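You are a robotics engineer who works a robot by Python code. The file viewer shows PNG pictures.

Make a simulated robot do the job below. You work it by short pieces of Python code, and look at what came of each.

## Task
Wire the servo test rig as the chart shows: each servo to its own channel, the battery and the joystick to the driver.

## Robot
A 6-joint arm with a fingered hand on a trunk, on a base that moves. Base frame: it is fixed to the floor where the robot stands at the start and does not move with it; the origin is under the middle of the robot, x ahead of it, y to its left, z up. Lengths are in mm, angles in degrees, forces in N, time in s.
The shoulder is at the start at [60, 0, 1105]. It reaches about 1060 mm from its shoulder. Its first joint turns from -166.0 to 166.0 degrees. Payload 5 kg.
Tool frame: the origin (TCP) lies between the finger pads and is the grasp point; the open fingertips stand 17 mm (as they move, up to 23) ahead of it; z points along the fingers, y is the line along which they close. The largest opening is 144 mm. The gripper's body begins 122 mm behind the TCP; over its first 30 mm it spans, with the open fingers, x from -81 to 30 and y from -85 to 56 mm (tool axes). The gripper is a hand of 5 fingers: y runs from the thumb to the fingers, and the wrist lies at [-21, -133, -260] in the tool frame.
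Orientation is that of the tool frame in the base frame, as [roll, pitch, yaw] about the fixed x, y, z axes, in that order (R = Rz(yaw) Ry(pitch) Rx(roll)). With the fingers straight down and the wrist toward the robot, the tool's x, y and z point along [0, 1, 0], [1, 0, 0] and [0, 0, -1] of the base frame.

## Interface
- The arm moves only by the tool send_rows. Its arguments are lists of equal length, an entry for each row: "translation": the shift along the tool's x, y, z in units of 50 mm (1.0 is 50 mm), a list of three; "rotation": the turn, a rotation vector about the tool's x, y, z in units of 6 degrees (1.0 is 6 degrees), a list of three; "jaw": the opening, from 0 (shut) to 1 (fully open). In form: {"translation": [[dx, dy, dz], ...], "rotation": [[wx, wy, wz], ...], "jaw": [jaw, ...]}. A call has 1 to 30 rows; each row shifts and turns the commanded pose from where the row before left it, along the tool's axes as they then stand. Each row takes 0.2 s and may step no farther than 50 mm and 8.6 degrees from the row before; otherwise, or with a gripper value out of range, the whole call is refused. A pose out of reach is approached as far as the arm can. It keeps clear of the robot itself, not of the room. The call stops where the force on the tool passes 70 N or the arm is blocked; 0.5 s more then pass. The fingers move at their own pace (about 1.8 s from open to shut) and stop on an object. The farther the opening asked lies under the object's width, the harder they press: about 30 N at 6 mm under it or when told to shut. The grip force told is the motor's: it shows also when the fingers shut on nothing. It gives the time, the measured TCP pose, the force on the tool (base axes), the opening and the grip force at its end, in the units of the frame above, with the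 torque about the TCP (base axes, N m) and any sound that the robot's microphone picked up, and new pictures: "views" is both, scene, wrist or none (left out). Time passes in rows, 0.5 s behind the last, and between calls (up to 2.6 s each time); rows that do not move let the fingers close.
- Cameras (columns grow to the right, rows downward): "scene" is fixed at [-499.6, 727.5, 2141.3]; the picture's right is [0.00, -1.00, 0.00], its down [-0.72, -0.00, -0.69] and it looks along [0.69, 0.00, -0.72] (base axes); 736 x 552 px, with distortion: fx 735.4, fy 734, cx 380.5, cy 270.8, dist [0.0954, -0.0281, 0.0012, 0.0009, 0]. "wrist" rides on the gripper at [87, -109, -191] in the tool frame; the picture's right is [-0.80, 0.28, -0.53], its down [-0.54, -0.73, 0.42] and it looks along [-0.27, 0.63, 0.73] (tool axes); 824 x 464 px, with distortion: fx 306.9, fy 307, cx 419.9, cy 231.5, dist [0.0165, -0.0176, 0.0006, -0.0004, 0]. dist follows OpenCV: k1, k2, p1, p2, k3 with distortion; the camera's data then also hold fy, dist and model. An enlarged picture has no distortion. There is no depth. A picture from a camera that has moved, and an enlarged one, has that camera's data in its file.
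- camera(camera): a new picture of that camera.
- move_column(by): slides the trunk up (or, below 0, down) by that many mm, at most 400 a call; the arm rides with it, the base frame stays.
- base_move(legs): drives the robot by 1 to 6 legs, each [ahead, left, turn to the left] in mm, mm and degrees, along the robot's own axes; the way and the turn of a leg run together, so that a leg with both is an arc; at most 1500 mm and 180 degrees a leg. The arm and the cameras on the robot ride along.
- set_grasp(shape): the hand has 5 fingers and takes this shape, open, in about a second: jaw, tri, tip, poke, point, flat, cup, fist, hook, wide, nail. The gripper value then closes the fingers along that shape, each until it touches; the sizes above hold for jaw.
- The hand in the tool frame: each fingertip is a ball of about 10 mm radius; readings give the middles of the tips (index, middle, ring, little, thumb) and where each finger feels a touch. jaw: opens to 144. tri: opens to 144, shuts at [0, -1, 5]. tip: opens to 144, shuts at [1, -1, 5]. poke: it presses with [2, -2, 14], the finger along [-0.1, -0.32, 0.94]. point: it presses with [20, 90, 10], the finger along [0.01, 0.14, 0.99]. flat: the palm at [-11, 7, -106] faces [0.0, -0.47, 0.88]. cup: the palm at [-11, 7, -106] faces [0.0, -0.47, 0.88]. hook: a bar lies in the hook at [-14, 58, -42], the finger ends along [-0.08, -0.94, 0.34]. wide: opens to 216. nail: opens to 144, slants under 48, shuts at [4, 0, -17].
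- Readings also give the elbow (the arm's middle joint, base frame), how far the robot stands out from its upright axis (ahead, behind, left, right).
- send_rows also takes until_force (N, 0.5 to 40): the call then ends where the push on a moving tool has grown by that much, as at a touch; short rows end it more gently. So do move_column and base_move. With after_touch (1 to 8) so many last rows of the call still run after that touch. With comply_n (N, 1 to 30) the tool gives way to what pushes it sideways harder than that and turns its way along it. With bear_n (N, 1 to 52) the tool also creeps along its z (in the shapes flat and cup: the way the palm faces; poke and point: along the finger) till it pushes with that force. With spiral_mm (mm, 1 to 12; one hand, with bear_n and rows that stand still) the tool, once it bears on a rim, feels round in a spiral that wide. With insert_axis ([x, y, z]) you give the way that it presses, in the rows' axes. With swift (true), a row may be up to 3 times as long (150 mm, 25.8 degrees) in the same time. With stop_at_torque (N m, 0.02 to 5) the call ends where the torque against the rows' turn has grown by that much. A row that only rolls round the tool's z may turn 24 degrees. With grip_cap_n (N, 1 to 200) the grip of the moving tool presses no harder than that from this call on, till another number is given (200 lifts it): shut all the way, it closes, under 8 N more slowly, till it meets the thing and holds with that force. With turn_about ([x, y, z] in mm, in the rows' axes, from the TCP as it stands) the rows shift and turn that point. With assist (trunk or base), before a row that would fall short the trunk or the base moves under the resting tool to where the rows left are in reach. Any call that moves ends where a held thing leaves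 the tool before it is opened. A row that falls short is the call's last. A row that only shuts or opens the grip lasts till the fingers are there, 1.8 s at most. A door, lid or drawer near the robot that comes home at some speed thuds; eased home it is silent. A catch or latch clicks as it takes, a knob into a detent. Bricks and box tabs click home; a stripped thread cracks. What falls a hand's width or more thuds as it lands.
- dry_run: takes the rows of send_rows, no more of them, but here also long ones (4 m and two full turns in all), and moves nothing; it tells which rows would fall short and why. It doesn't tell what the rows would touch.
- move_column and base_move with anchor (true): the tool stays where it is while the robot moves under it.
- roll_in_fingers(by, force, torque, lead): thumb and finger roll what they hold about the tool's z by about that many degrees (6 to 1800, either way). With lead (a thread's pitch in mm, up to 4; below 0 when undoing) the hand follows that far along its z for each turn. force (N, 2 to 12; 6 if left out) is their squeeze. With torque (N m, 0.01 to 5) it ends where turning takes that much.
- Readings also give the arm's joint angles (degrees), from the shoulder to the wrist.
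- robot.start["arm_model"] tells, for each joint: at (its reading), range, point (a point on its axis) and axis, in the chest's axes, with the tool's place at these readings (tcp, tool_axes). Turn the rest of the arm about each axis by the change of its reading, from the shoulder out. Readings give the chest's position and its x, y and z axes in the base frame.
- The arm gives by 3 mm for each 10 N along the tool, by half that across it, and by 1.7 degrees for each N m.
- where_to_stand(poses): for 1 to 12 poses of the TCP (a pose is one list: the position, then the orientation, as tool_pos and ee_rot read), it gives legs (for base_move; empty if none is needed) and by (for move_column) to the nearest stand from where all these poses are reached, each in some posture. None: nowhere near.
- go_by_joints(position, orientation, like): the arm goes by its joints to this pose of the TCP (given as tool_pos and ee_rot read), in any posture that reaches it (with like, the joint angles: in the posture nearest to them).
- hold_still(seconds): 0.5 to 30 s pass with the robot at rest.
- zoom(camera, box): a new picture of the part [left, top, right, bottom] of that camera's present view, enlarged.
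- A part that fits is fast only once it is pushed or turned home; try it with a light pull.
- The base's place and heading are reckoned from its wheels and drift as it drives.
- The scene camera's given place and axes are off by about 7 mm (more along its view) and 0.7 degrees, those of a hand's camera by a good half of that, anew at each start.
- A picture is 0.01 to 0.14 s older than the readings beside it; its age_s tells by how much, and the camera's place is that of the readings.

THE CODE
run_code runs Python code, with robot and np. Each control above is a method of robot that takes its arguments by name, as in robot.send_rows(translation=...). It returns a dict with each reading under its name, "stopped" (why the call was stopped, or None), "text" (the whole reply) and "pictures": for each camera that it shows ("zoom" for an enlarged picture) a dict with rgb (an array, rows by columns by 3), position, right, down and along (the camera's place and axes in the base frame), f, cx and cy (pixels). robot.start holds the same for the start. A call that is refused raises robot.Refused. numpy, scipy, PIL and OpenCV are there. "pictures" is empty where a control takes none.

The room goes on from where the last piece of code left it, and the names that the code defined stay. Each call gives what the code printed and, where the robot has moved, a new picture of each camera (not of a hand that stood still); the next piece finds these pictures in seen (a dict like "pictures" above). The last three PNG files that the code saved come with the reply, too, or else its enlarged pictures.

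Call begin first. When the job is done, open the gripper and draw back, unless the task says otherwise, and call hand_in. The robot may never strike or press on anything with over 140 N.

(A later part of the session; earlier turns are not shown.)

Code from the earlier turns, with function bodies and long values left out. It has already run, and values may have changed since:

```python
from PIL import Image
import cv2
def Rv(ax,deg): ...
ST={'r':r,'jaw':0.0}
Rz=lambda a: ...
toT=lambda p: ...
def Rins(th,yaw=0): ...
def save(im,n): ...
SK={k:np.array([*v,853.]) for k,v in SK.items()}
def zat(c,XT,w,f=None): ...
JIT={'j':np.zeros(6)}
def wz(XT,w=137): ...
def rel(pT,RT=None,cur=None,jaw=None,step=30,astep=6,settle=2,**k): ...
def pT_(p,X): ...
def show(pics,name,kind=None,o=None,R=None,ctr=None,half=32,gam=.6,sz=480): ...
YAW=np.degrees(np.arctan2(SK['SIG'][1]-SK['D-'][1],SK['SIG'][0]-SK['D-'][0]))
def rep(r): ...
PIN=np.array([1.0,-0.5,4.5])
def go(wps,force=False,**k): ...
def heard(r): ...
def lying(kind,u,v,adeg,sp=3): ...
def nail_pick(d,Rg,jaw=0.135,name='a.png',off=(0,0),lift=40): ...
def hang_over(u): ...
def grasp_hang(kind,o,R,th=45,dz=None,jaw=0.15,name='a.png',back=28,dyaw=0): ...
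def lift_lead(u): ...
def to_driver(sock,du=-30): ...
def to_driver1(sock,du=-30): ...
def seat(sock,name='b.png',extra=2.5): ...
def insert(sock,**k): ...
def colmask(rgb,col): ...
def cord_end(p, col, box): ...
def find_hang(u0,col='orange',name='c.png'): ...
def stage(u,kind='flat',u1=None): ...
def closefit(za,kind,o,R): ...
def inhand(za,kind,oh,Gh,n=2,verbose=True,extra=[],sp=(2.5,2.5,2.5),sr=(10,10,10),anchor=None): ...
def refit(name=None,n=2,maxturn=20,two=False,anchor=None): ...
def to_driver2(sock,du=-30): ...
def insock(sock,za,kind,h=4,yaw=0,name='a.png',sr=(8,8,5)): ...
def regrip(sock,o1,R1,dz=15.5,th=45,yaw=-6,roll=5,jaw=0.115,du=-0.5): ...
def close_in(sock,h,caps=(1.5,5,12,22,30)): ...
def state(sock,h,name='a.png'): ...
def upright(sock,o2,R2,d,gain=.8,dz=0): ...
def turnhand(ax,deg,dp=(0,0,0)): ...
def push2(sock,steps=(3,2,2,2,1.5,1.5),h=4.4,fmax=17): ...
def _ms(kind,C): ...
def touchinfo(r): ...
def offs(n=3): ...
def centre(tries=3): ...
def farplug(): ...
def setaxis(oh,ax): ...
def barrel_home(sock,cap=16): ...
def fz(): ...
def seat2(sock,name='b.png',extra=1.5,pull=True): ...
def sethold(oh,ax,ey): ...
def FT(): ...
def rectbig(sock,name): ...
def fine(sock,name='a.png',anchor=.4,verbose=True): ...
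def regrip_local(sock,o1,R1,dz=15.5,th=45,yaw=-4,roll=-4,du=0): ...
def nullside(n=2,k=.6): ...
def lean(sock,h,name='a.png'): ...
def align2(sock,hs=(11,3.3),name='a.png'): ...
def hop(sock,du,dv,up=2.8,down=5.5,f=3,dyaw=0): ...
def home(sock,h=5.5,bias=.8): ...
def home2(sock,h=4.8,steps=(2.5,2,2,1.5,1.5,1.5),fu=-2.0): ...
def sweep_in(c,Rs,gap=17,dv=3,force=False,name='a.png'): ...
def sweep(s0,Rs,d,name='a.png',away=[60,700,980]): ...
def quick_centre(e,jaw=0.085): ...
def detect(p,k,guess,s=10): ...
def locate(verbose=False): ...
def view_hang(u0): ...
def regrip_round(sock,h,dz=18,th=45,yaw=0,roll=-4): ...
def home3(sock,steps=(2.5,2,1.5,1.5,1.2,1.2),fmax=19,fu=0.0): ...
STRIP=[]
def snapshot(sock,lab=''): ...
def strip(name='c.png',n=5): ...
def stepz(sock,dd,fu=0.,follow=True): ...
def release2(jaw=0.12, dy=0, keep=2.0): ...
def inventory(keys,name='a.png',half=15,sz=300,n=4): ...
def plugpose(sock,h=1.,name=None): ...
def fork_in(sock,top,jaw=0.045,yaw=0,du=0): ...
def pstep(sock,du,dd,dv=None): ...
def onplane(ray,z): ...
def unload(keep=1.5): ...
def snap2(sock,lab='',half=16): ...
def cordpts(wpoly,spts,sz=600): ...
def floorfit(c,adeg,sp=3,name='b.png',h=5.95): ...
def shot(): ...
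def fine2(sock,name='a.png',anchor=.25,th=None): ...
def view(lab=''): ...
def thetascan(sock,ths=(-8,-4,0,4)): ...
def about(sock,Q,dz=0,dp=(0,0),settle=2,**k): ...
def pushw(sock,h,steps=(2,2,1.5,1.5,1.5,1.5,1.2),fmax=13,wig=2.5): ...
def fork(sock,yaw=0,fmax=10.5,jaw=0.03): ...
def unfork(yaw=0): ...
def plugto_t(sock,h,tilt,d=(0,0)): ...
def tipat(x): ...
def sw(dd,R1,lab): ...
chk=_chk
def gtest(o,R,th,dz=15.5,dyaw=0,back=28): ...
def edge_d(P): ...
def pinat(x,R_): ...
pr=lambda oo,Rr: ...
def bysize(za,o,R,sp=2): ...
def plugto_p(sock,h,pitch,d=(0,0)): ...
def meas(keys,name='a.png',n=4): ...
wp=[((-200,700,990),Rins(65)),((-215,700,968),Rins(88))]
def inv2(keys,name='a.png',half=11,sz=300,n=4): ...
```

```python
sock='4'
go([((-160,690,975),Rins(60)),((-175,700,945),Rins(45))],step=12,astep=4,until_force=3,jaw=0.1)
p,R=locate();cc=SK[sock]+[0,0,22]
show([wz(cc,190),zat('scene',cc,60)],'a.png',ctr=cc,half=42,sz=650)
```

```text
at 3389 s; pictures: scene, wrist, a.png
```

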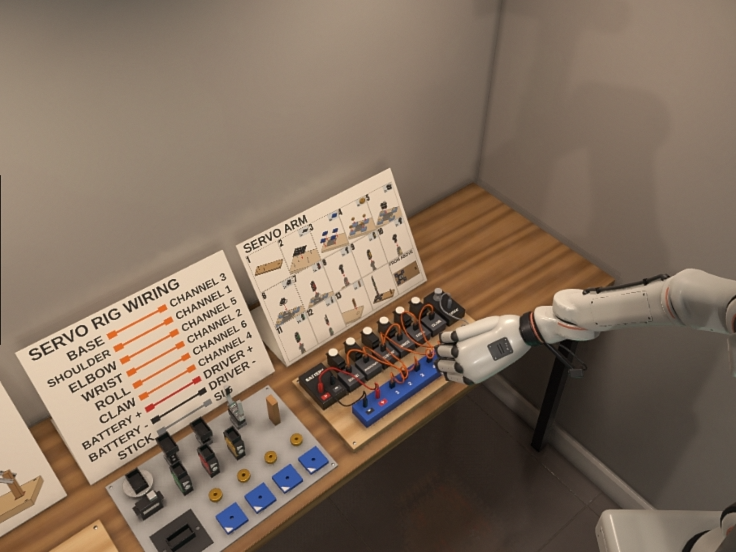

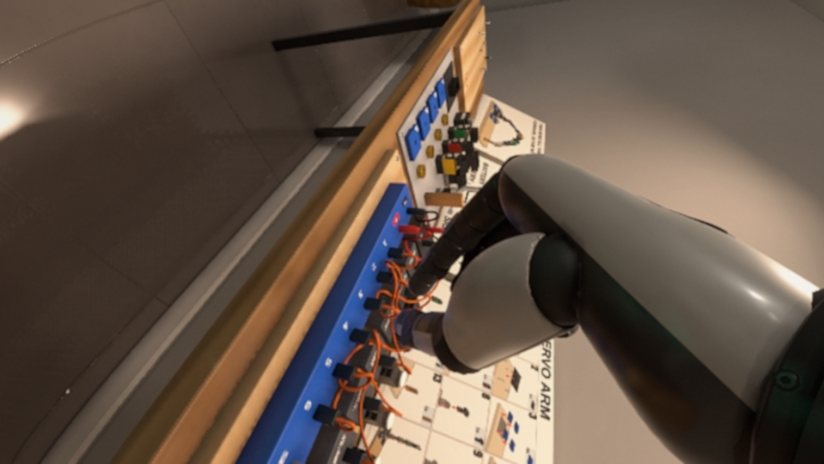

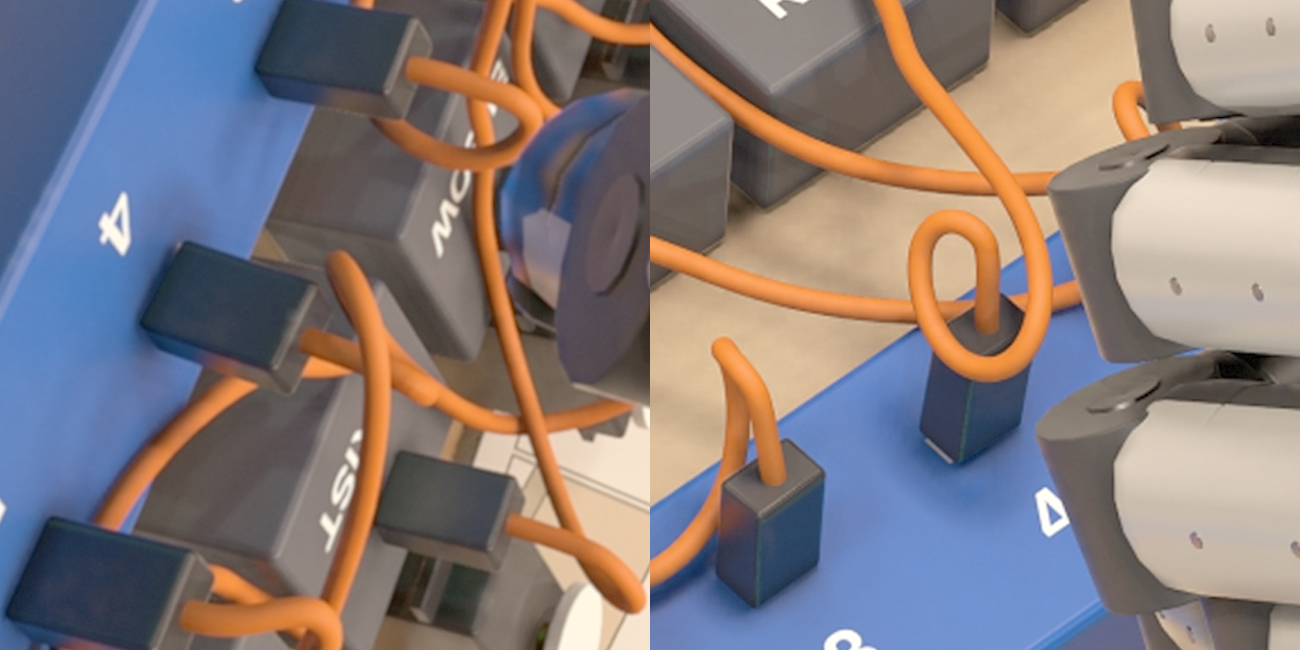

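```python
Rg=Rz(YAW)@Rv([0,1,0],4)@Rins(45)
top=SK[sock]+[1.6,0,19.8];t=top+[0,0,13.5]-Rg@PIN
go([(t+[0,-36,20],Rg)],jaw=0.1,step=9,astep=3,until_force=3);locate()
go([(t+[0,-14,10],Rg)],step=6,until_force=3);locate()
r=rel(t+[0,0,2],Rg,step=3,settle=1,until_force=2.5);print(FT());STRIP.clear();snap2(sock,'over',half=30)
r=rel(t,Rg,jaw=0.035,settle=4,grip_cap_n=8);p,R=locate();print('w',r['width'],r['gripper_force'],r.get('touch'),'left over',t-p);snap2(sock,'shut',half=30)
rel(t,Rg,step=1,settle=1)
r=rel(t+[0,0,-7],Rg,step=.7,settle=2,until_force=2.5);p,R=locate();print(FT(),r.get('touch'),p+R@PIN-SK[sock]);snap2(sock,'touch',half=30)
strip('a.png',3)
```

```text
[-0.17 -1.15 -0.2 ]
w 6.8 7.9 None left over [-0.12 -0.4  -1.19]
STOP stopped in row 5: the force on the tool changed by as much as was asked; the commanded pose now lies on the row's line, as far along as the tool got
[0.33 0.25 2.5 ] None [ 1.83 -0.44 33.29]
at 3398 s; pictures: scene, wrist, c.png, a.png
```

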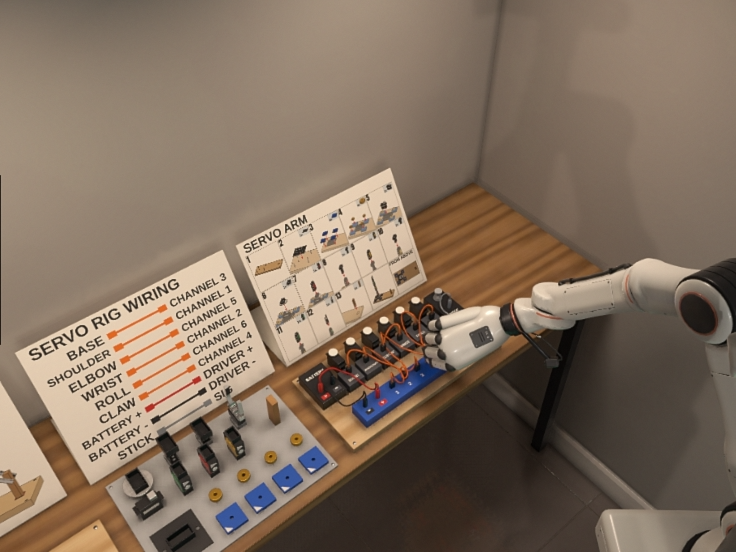

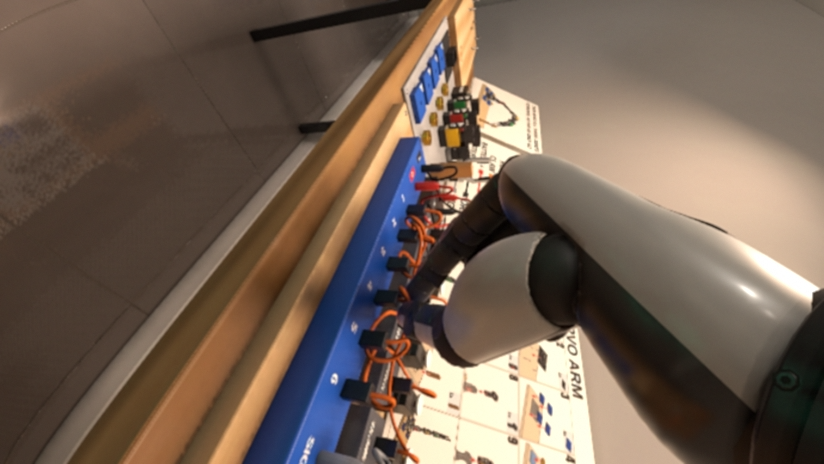

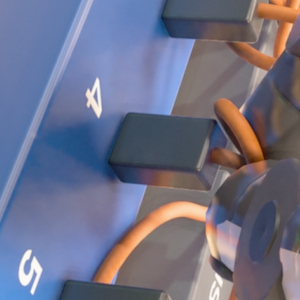

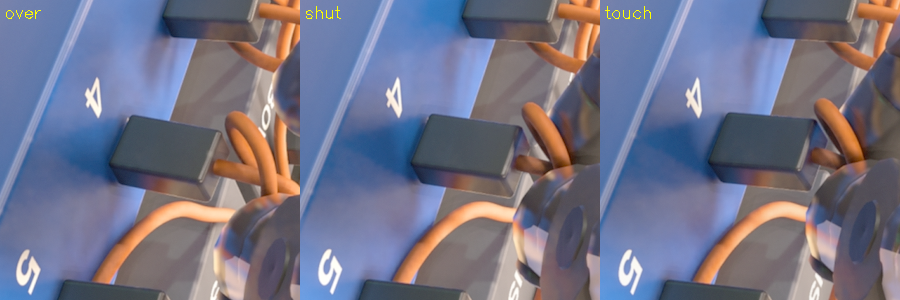

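```python
STRIP.clear()
for du,dd in ((-.7,1.2),(-.6,1.2),(-.3,1.2)):
    o1,R1,top=pstep(sock,du,dd);print(ST['r'].get('touch'))
    if FT()[2]>7.5: break
strip('b.png',3)
```

```text
F [0.07 0.26 4.33] PIN [ 1.93 -0.39 32.8 ] w 6.8 8.2 idx [1.6, 7.8, 4.1] th [1.4, -11.8, 3.0] []
4 score 0.85 shoulder [-0.09 -0.03  0.07] top [-0.15 -0.48 19.57] lean right -0.2
None
F [0.23 0.53 4.89] PIN [ 0.95 -0.16 32.31] w 6.6 7.7 idx [1.6, 7.8, 4.1] th [1.4, -11.8, 3.0] []
4 score 0.85 shoulder [-0.13 -0.03  0.03] top [-0.6  -0.76 19.51] lean right -1.4
None
F [0.3  0.92 4.83] PIN [-0.09  0.09 31.51] w 6.7 8.1 idx [1.6, 7.8, 4.1] th [1.4, -11.8, 3.0] []
4 score 0.84 shoulder [-0.36 -0.2  -0.06] top [-0.38 -1.18 19.42] lean right -0.1
None
at 3402 s; pictures: scene, wrist, a.png, c.png, b.png
```

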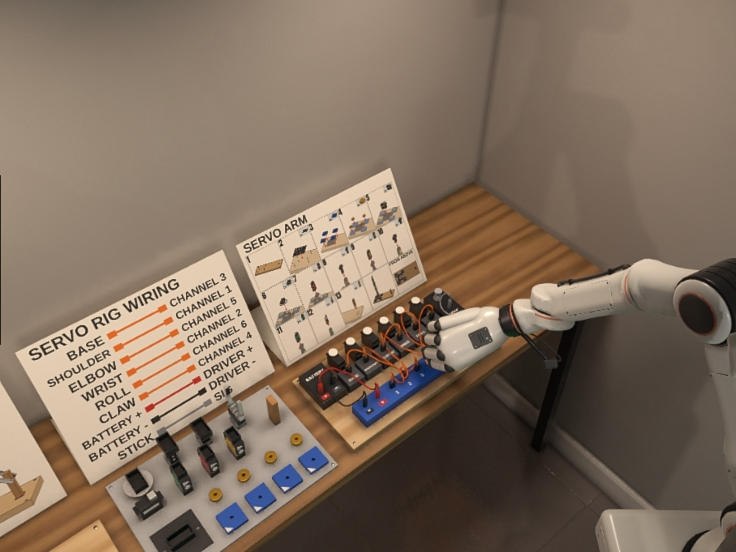

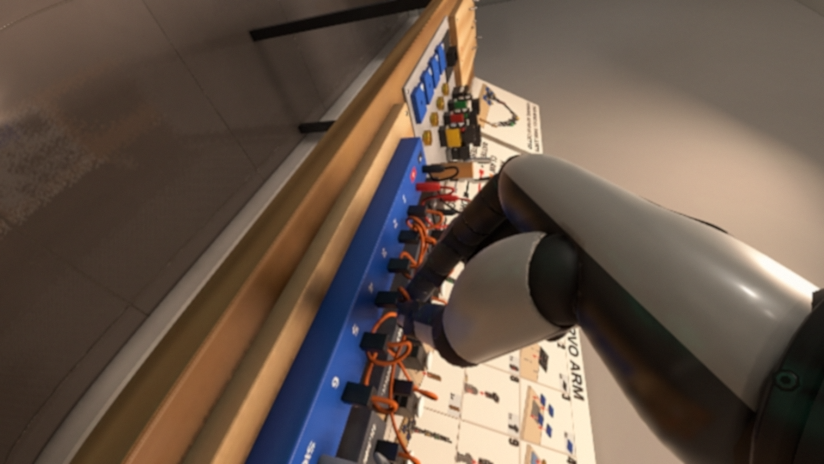

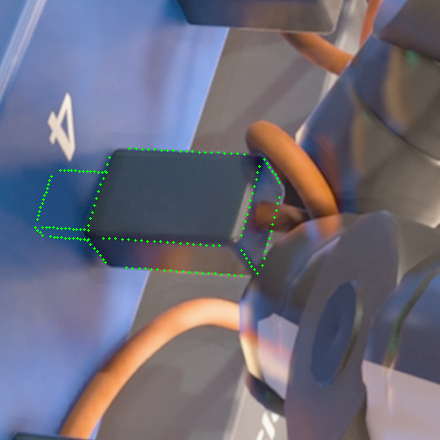

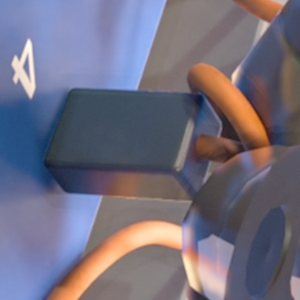

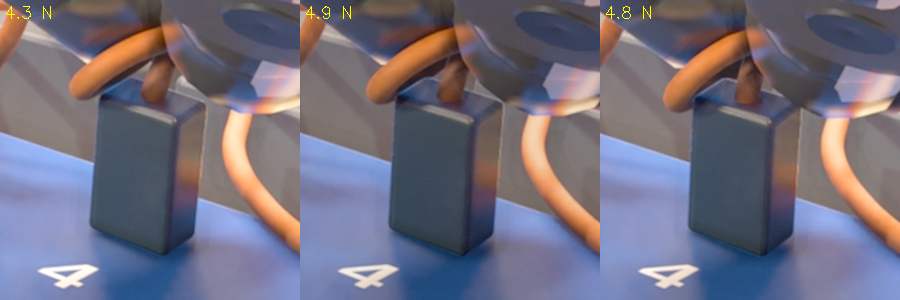

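```python
STRIP.clear()
for i in range(5):
    o1,R1,top=pstep(sock,0.1,1.4);print(ST['r'].get('touch'))
    if FT()[2]>7.8: break
strip('b.png',5)
```

```text
F [-0.09  1.46  5.34] PIN [ 0.11  0.51 30.41] w 6.7 8.0 idx [1.6, 7.8, 4.1] th [1.4, -11.8, 3.0] []
4 score 0.84 shoulder [-0.37  0.13 -0.29] top [-0.99 -1.32 19.15] lean right -1.8
None
F [-0.51  1.47  5.55] PIN [ 0.2   1.21 29.25] w 6.7 8.3 idx [1.6, 7.8, 4.1] th [1.4, -11.8, 3.0] []
4 score 0.84 shoulder [-0.51  0.12 -0.48] top [-1.21 -1.37 18.95] lean right -2.0
[[8.0, 5.9, 11.3], None, None, None, None]
F [-0.6   1.41  7.26] PIN [ 0.47  1.48 28.48] w 6.7 7.7 idx [1.6, 7.8, 4.1] th [1.4, -11.8, 3.0] []
4 score 0.79 shoulder [-0.23 -0.23  0.33] top [-2.96  1.07 19.6 ] lean right -8.0
[[8.6, 4.7, 9.8], None, None, None, [7.1, -7.9, 10.2]]
F [-0.99  1.65  9.48] PIN [ 0.42  1.85 27.92] w 6.7 8.5 idx [1.6, 7.8, 4.1] th [1.4, -11.8, 3.0] []
4 score 0.83 shoulder [-0.54  0.19 -0.46] top [-1.36 -1.2  18.97] lean right -2.4
[[6.8, 4.9, 9.8], None, None, None, [7.2, -7.0, 8.8]]
at 3407 s; pictures: scene, wrist, a.png, c.png, b.png
```

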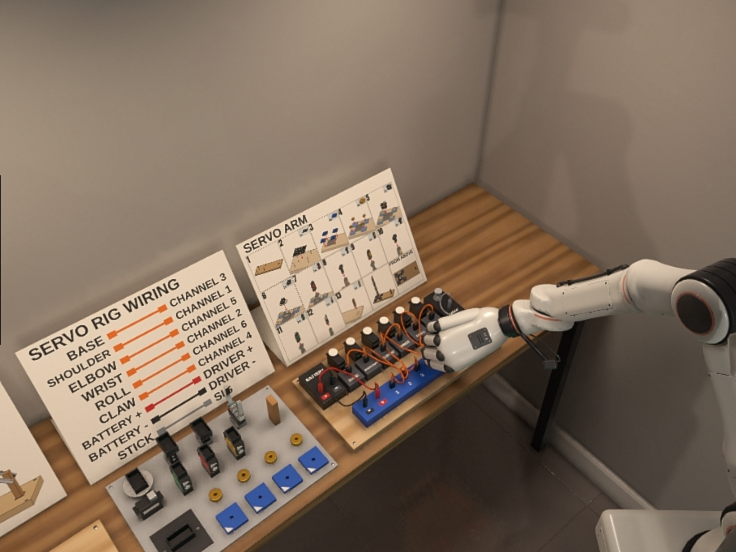

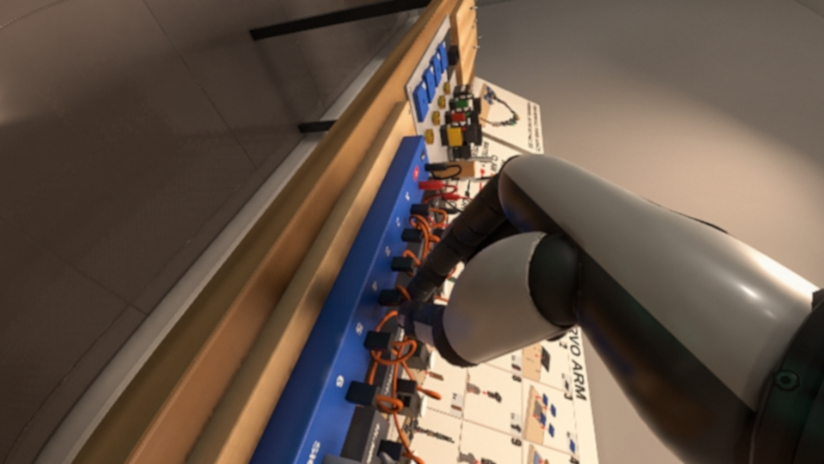

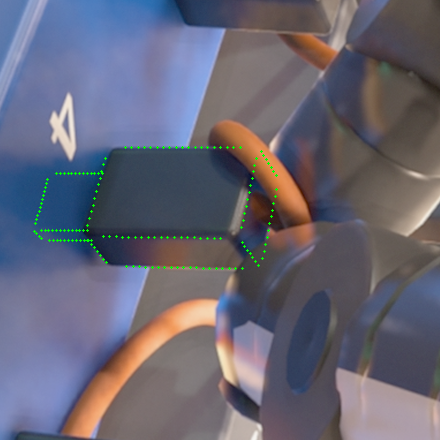

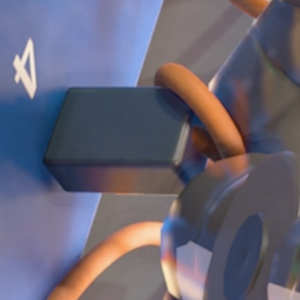

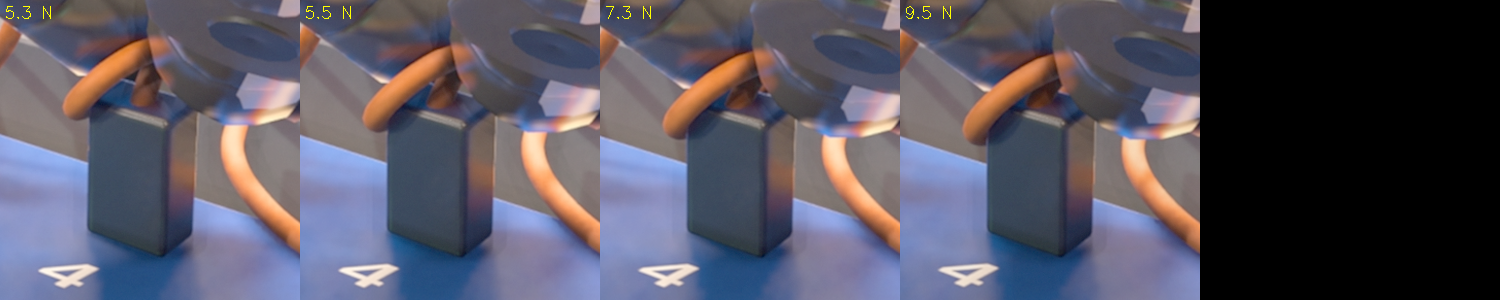

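```python
unfork()
inv2(['3','4','5','WRIST'],name='b.png',half=20)
sock='2'
go([((-245,705,948),Rins(45))],step=10,astep=4,until_force=3,jaw=0.1)
p,R=locate();cc=SK[sock]+[0,0,22]
show([wz(cc,190),zat('scene',cc,60)],'a.png',ctr=cc,half=42,sz=650)
```

```text
unloaded [0.29 0.34 1.98]
at 3423 s; pictures: scene, wrist, b.png, a.png
```

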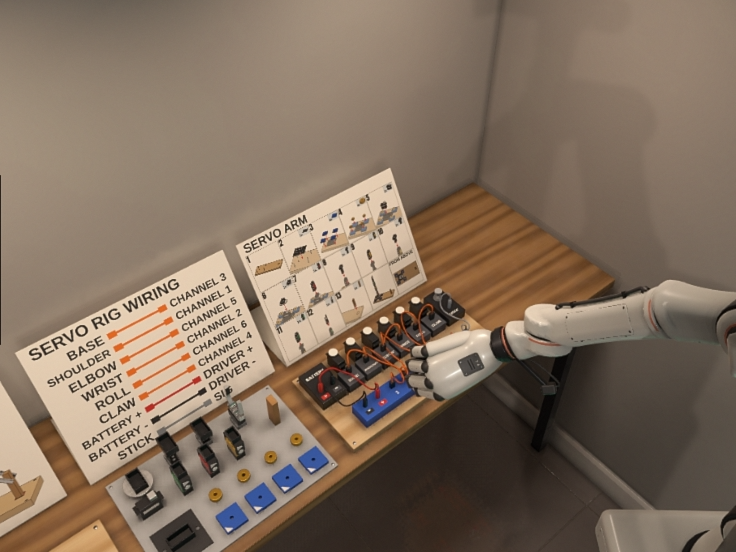

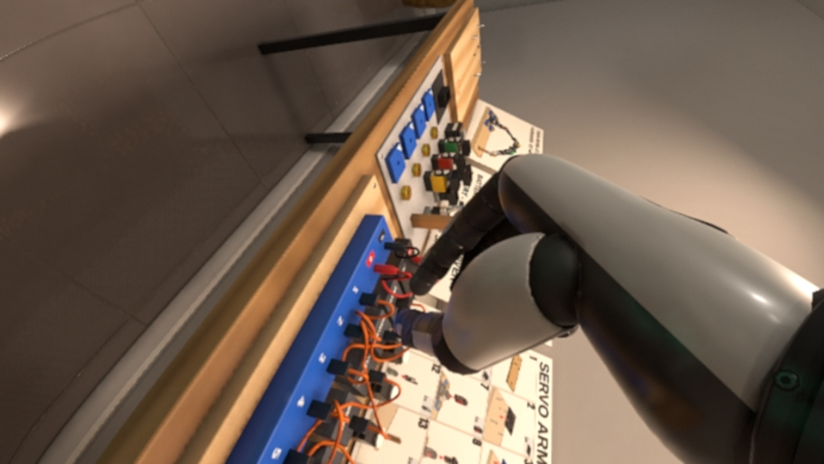

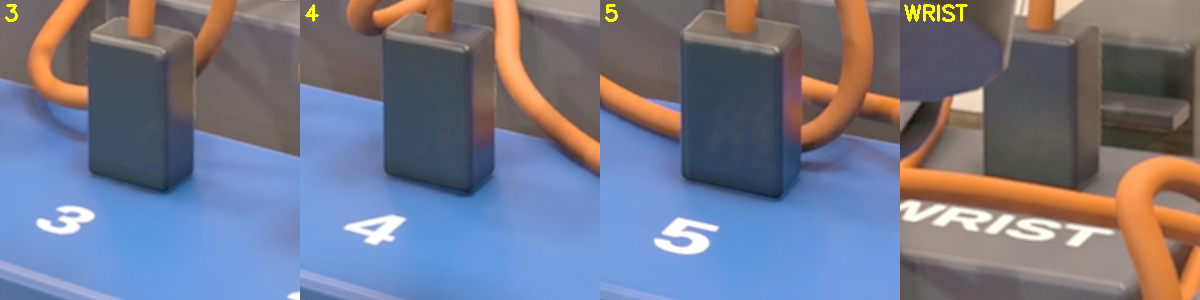

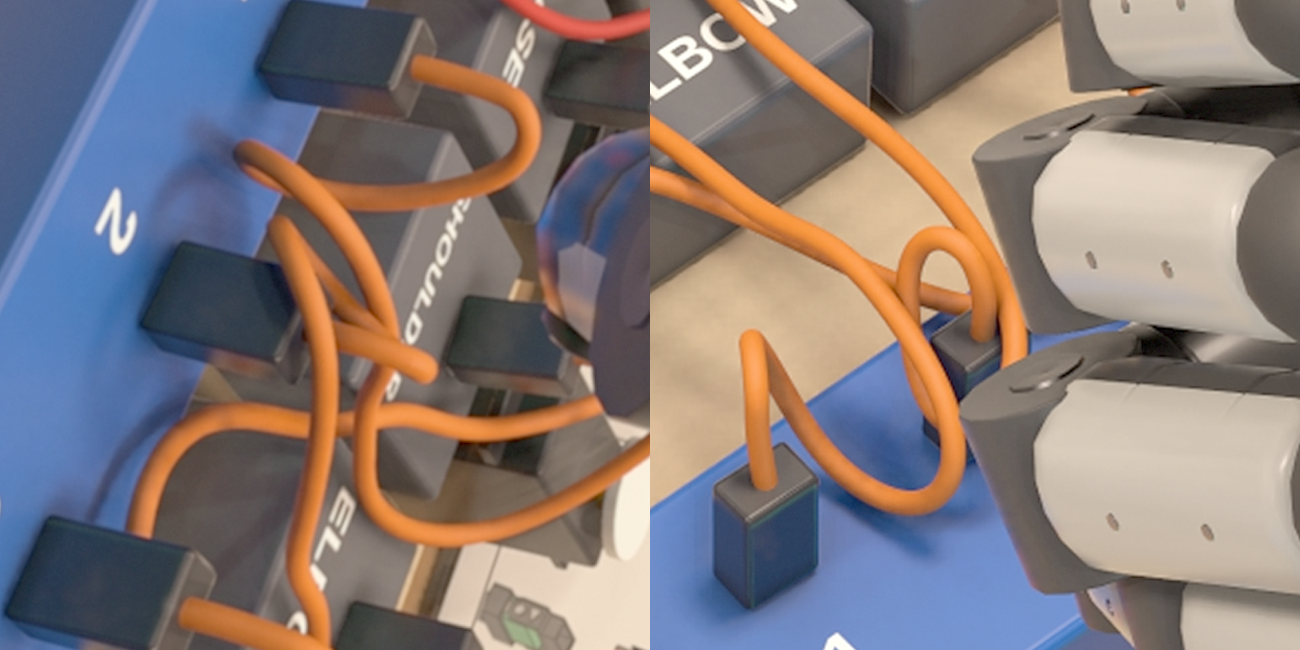

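```python
Rg=Rz(YAW)@Rv([0,1,0],4)@Rins(45)
top=SK[sock]+[1.0,-0.5,19.7];t=top+[0,0,13.5]-Rg@PIN
go([(t+[0,-36,20],Rg)],jaw=0.1,step=9,astep=3,until_force=3);locate()
go([(t+[0,-14,10],Rg)],step=6,until_force=3);locate()
r=rel(t+[0,0,2],Rg,step=3,settle=1,until_force=2.5);print(FT());STRIP.clear();snap2(sock,'over',half=30)
r=rel(t,Rg,jaw=0.035,settle=4,grip_cap_n=8);p,R=locate();print('w',r['width'],r['gripper_force'],r.get('touch'),'left over',t-p);snap2(sock,'shut',half=30)
r=rel(p+[t[0]-p[0],t[1]-p[1],-7],Rg,step=.7,settle=2,until_force=2.5);p,R=locate();print(FT(),r.get('touch'),p+R@PIN-SK[sock]);snap2(sock,'touch',half=30)
strip('a.png',3)
```

```text
[ 0.49  0.12 -0.3 ]
w 6.5 0.1 None left over [-0.62  0.77 -0.06]
STOP stopped in row 12: the force on the tool changed by as much as was asked; the commanded pose now lies on the row's line, as far along as the tool got
[-0.13 -0.15  1.9 ] None [ 1.15 -0.42 26.97]
at 3432 s; pictures: scene, wrist, c.png, a.png
```

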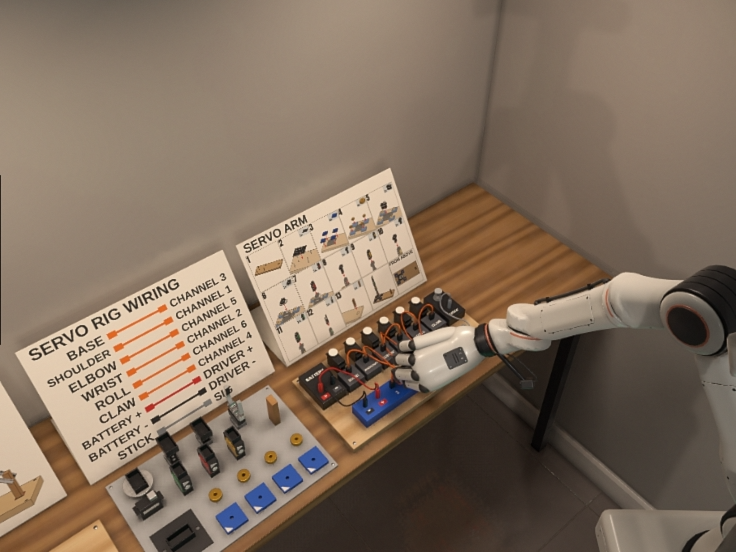

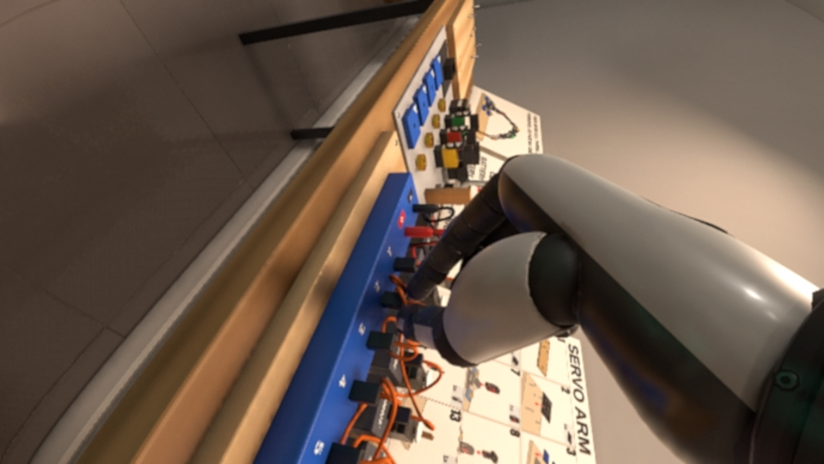

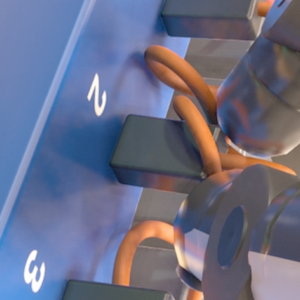

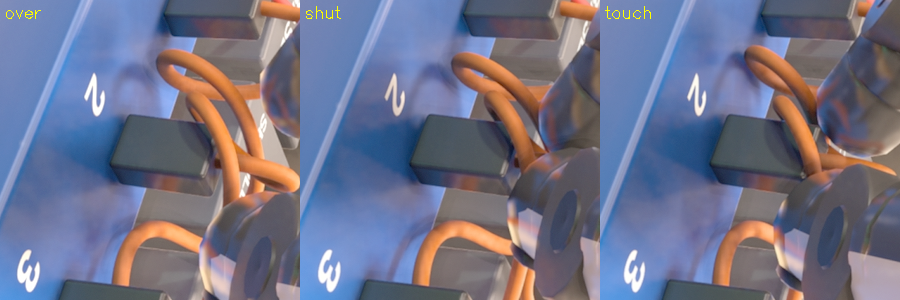

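```python
STRIP.clear()
for du in (-.6,-.5,-.3,-.2,0):
    o1,R1,top=pstep(sock,du,1.2);print(ST['r'].get('touch'))
    if FT()[2]>7.5 or abs(FT()[0])>4: break
strip('b.png',5)
```

```text
F [ 0.46 -0.01  2.83] PIN [ 0.57 -0.42 26.77] w 5.5 0.0 idx [1.5, 12.5, 5.8] th [0.3, -13.8, 3.1] []
2 score 0.79 shoulder [ 0.38 -0.06  0.58] top [-1.13  1.04 19.99] lean right -4.4
[[5.8, 4.3, 10.0], None, None, None, [5.3, -7.3, 8.5]]
F [ 0.65 -0.28  4.36] PIN [-0.56 -0.17 25.46] w 2.5 0.1 idx [1.5, 12.5, 5.8] th [0.3, -14.4, 5.6] []
2 score 0.81 shoulder [-0.24  0.37  0.39] top [-1.77  0.87 19.83] lean right -4.5
[[4.5, 5.6, 10.4], None, None, None, [3.7, -6.2, 9.1]]
F [ 0.84 -0.2   4.83] PIN [-0.42 -0.68 24.87] w 4.7 0.0 idx [1.5, 12.5, 5.8] th [0.1, -14.0, 4.6] []
2 score 0.82 shoulder [-0.24 -0.28  0.71] top [-1.23 -0.94 20.18] lean right -2.9
[[4.3, 6.2, 10.8], None, None, None, [4.2, -6.1, 7.5]]
F [ 0.88 -0.16  7.09] PIN [-0.71 -0.6  24.34] w 4.5 0.2 idx [2.1, 13.4, 6.5] th [0.8, -14.1, 4.9] []
2 score 0.80 shoulder [-0.53  0.02  0.31] top [-1.42 -0.38 19.78] lean right -2.6
[[4.9, 5.3, 8.7], None, None, None, [3.8, -6.0, 8.2]]
F [0.78 0.34 7.05] PIN [-0.77 -0.68 24.09] w 4.7 0.1 idx [0.9, 12.9, 5.5] th [0.4, -14.5, 4.5] []
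2 score 0.81 shoulder [-0.47 -0.07  0.45] top [-1.48 -0.67 19.91] lean right -3.0
[[3.8, 6.7, 8.9], None, None, None, [3.5, -6.4, 8.1]]
at 3439 s; pictures: scene, wrist, a.png, c.png, b.png
```

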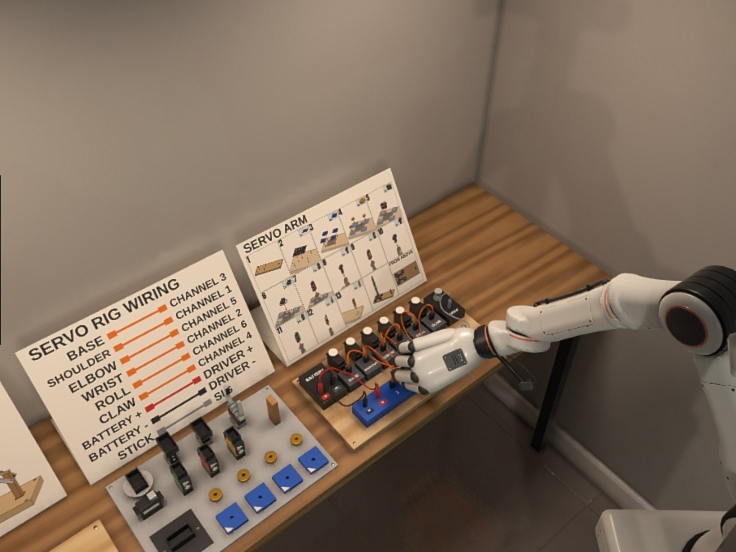

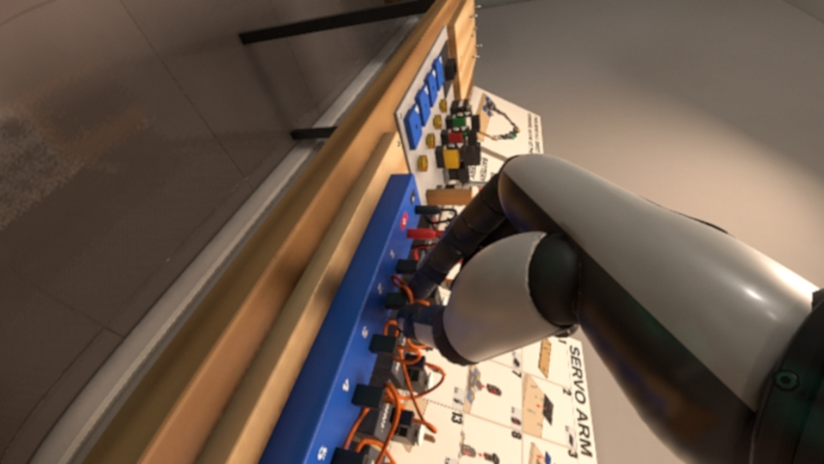

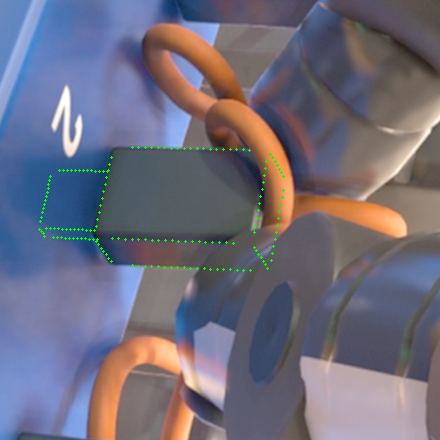

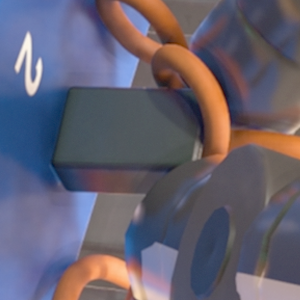

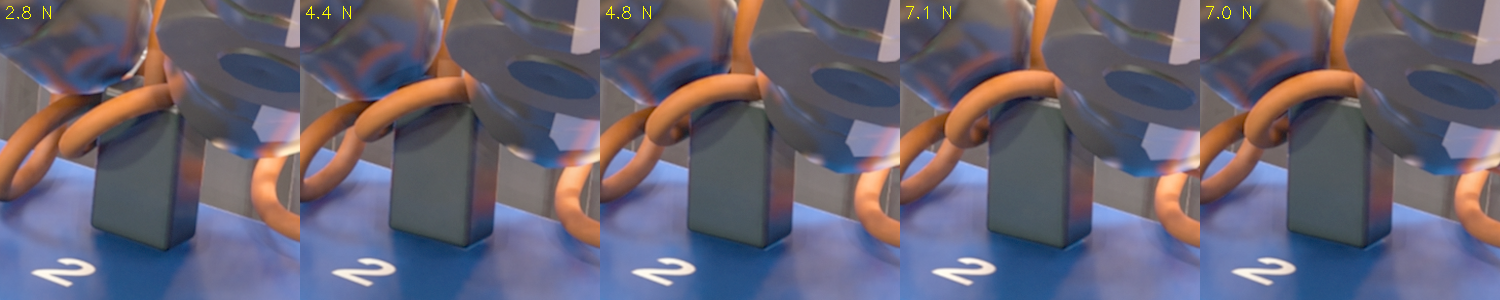

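```python
STRIP.clear()
for du in (.7,.4,.1,0):
    o1,R1,top=pstep(sock,du,1.3);print(ST['r'].get('touch'))
    if FT()[2]>10 or abs(FT()[0])>4 or ST['cur'][0][2]<SK[sock][2]+15: break
strip('b.png',4)
```

```text
F [ 0.42 -0.11  8.41] PIN [-0.44 -0.25 23.74] w 4.9 0.1 idx [0.9, 12.9, 5.5] th [0.4, -14.5, 4.5] []
2 score 0.80 shoulder [-0.41 -0.05  0.42] top [-1.07 -0.23 19.9 ] lean right -1.9
[[4.1, 6.2, 9.1], None, None, None, [2.9, -6.3, 6.7]]
F [ 0.53 -0.28 10.67] PIN [-0.43  0.36 23.32] w 5.0 0.1 idx [0.9, 12.9, 5.5] th [0.4, -14.5, 4.5] []
2 score 0.80 shoulder [-0.21  0.33 -0.04] top [-2.22  1.48 19.32] lean right -5.9
[[4.6, 5.8, 8.3], None, None, None, [3.4, -5.6, 7.4]]
at 3442 s; pictures: scene, wrist, a.png, c.png, b.png
```

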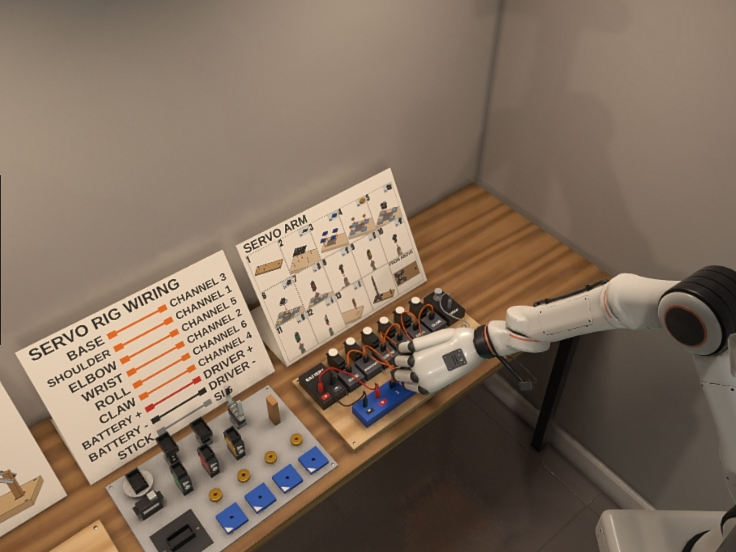

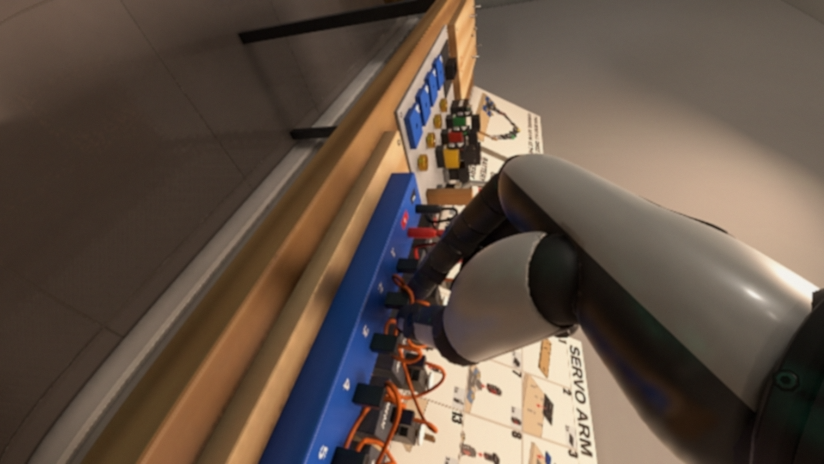

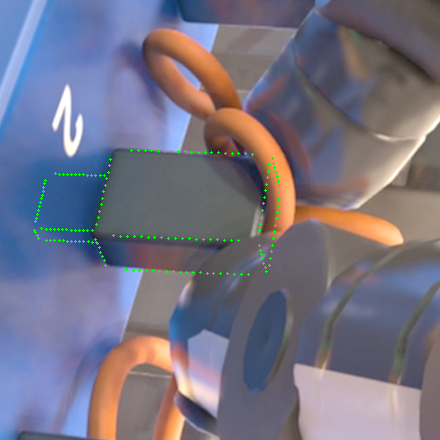

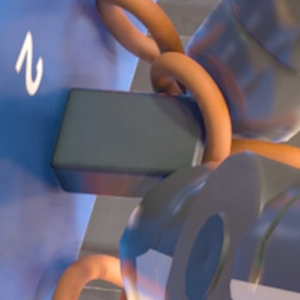

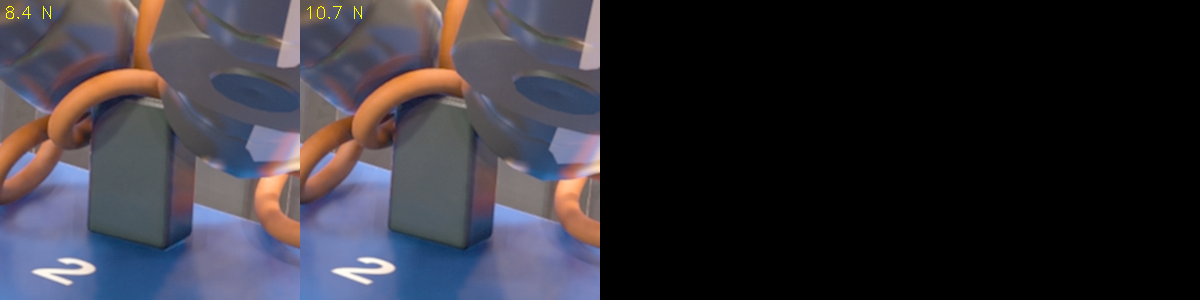

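```python
STRIP.clear()
o1,R1,top=pstep(sock,.6,.8)
unload(1.5);p,R=ST['cur'];r=rel(p+[0,0,1.0],R,jaw=0.085,settle=5);rep(r)
r=rel(p+[0,-16,14],R,step=2,settle=1,until_force=2);rep(r)
go([(p+[0,-40,34],R),((-220,700,975),Rins(62)),((-235,700,972),Rins(87))],step=8,astep=4,until_force=3,jaw=0.1)
JIT['j']=np.zeros(6)
inv2(['1','2','3','4','5','D+','D-','BASE','SHOULDER','ELBOW','WRIST','ROLL'],half=14)
```

```text
F [-0.17 -0.14 11.72] PIN [ 0.72 -0.34 23.26] w 5.4 0.0 idx [0.9, 12.9, 5.5] th [0.4, -14.5, 4.5] []
2 score 0.78 shoulder [ 0.13 -0.14  0.45] top [-1.04 -0.33 19.91] lean right -3.4
unloaded [-0.55  0.32  2.16]
{'contact_force': [-0.2, 0.5, 0.3], 'touch': [None, None, None, None, [4.9, -29.3, 7.8]], 'width': 12.4, 'gripper_force': 0.0} [] None
{'contact_force': [0.5, -0.8, -0.5], 'touch': None, 'width': 11.9, 'gripper_force': 0.2} [] None
at 3459 s; pictures: scene, wrist, c.png, a.png
```

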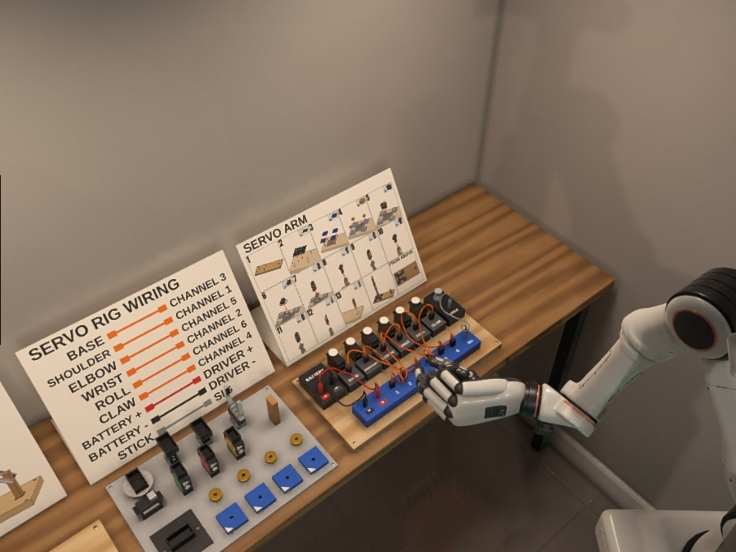

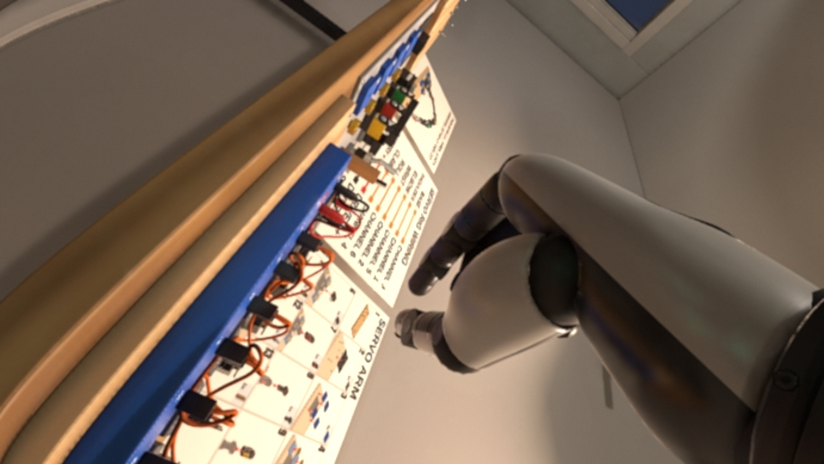

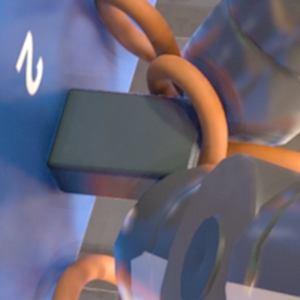

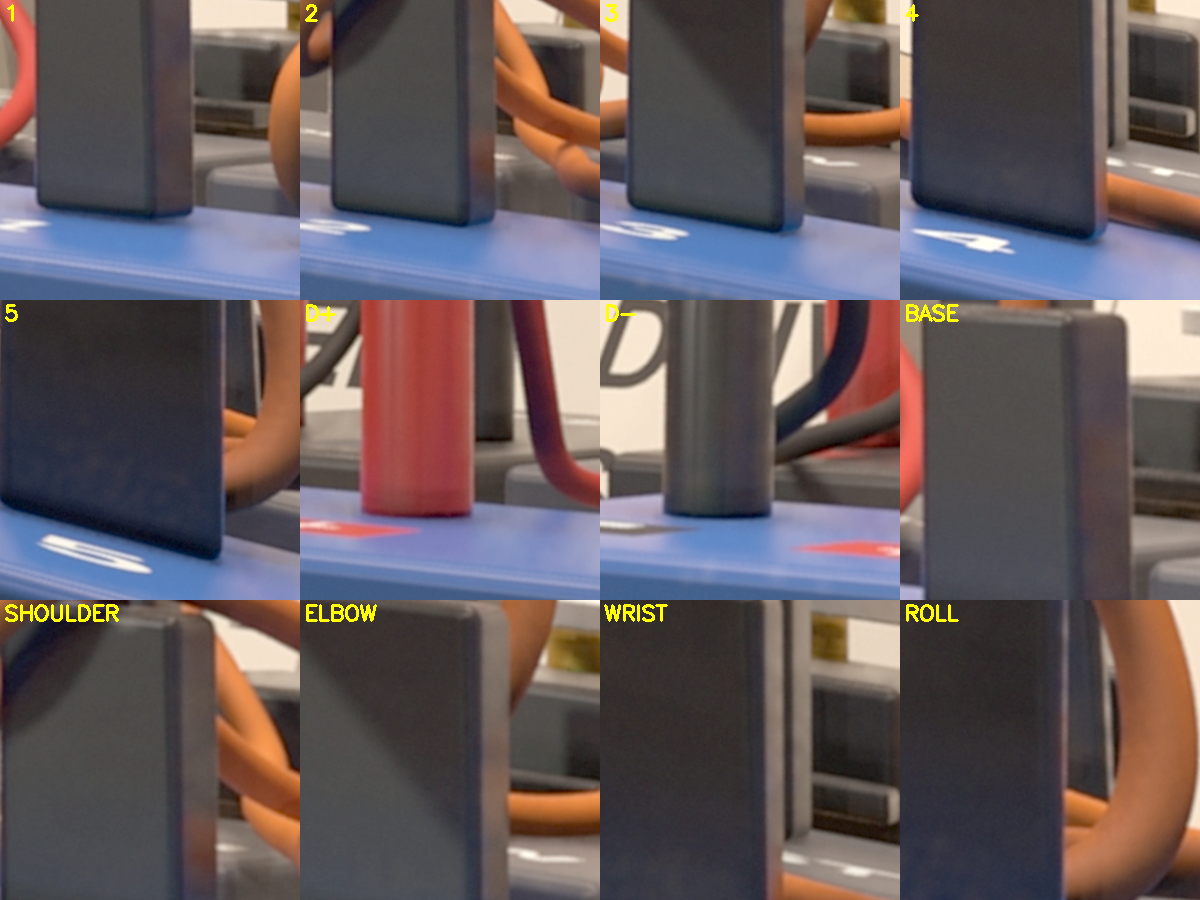

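```python
go([((-330,715,1000),Rins(72))],step=10,astep=4,until_force=3)
JIT['j']=np.zeros(6);inv2(['B+','B-','BASE','SHOULDER'],half=14,name='a.png');print(toT(wz(SK['3'])['position']));i1=np.array(Image.open('a.png'))
go([((-240,715,1000),Rins(72))],step=10,astep=4,until_force=3)
inv2(['SHOULDER','ELBOW','WRIST','ROLL'],half=14,name='a.png');i2=np.array(Image.open('a.png'))
go([((-130,715,1000),Rins(72))],step=10,astep=4,until_force=3)
inv2(['ROLL','CLAW','STICK','6'],half=14,name='a.png');i3=np.array(Image.open('a.png'))
save(np.vstack([i1,i2,i3]),'a.png')
```

```text
[-221.56  498.6   976.  ]
at 3473 s; pictures: scene, wrist, a.png
```

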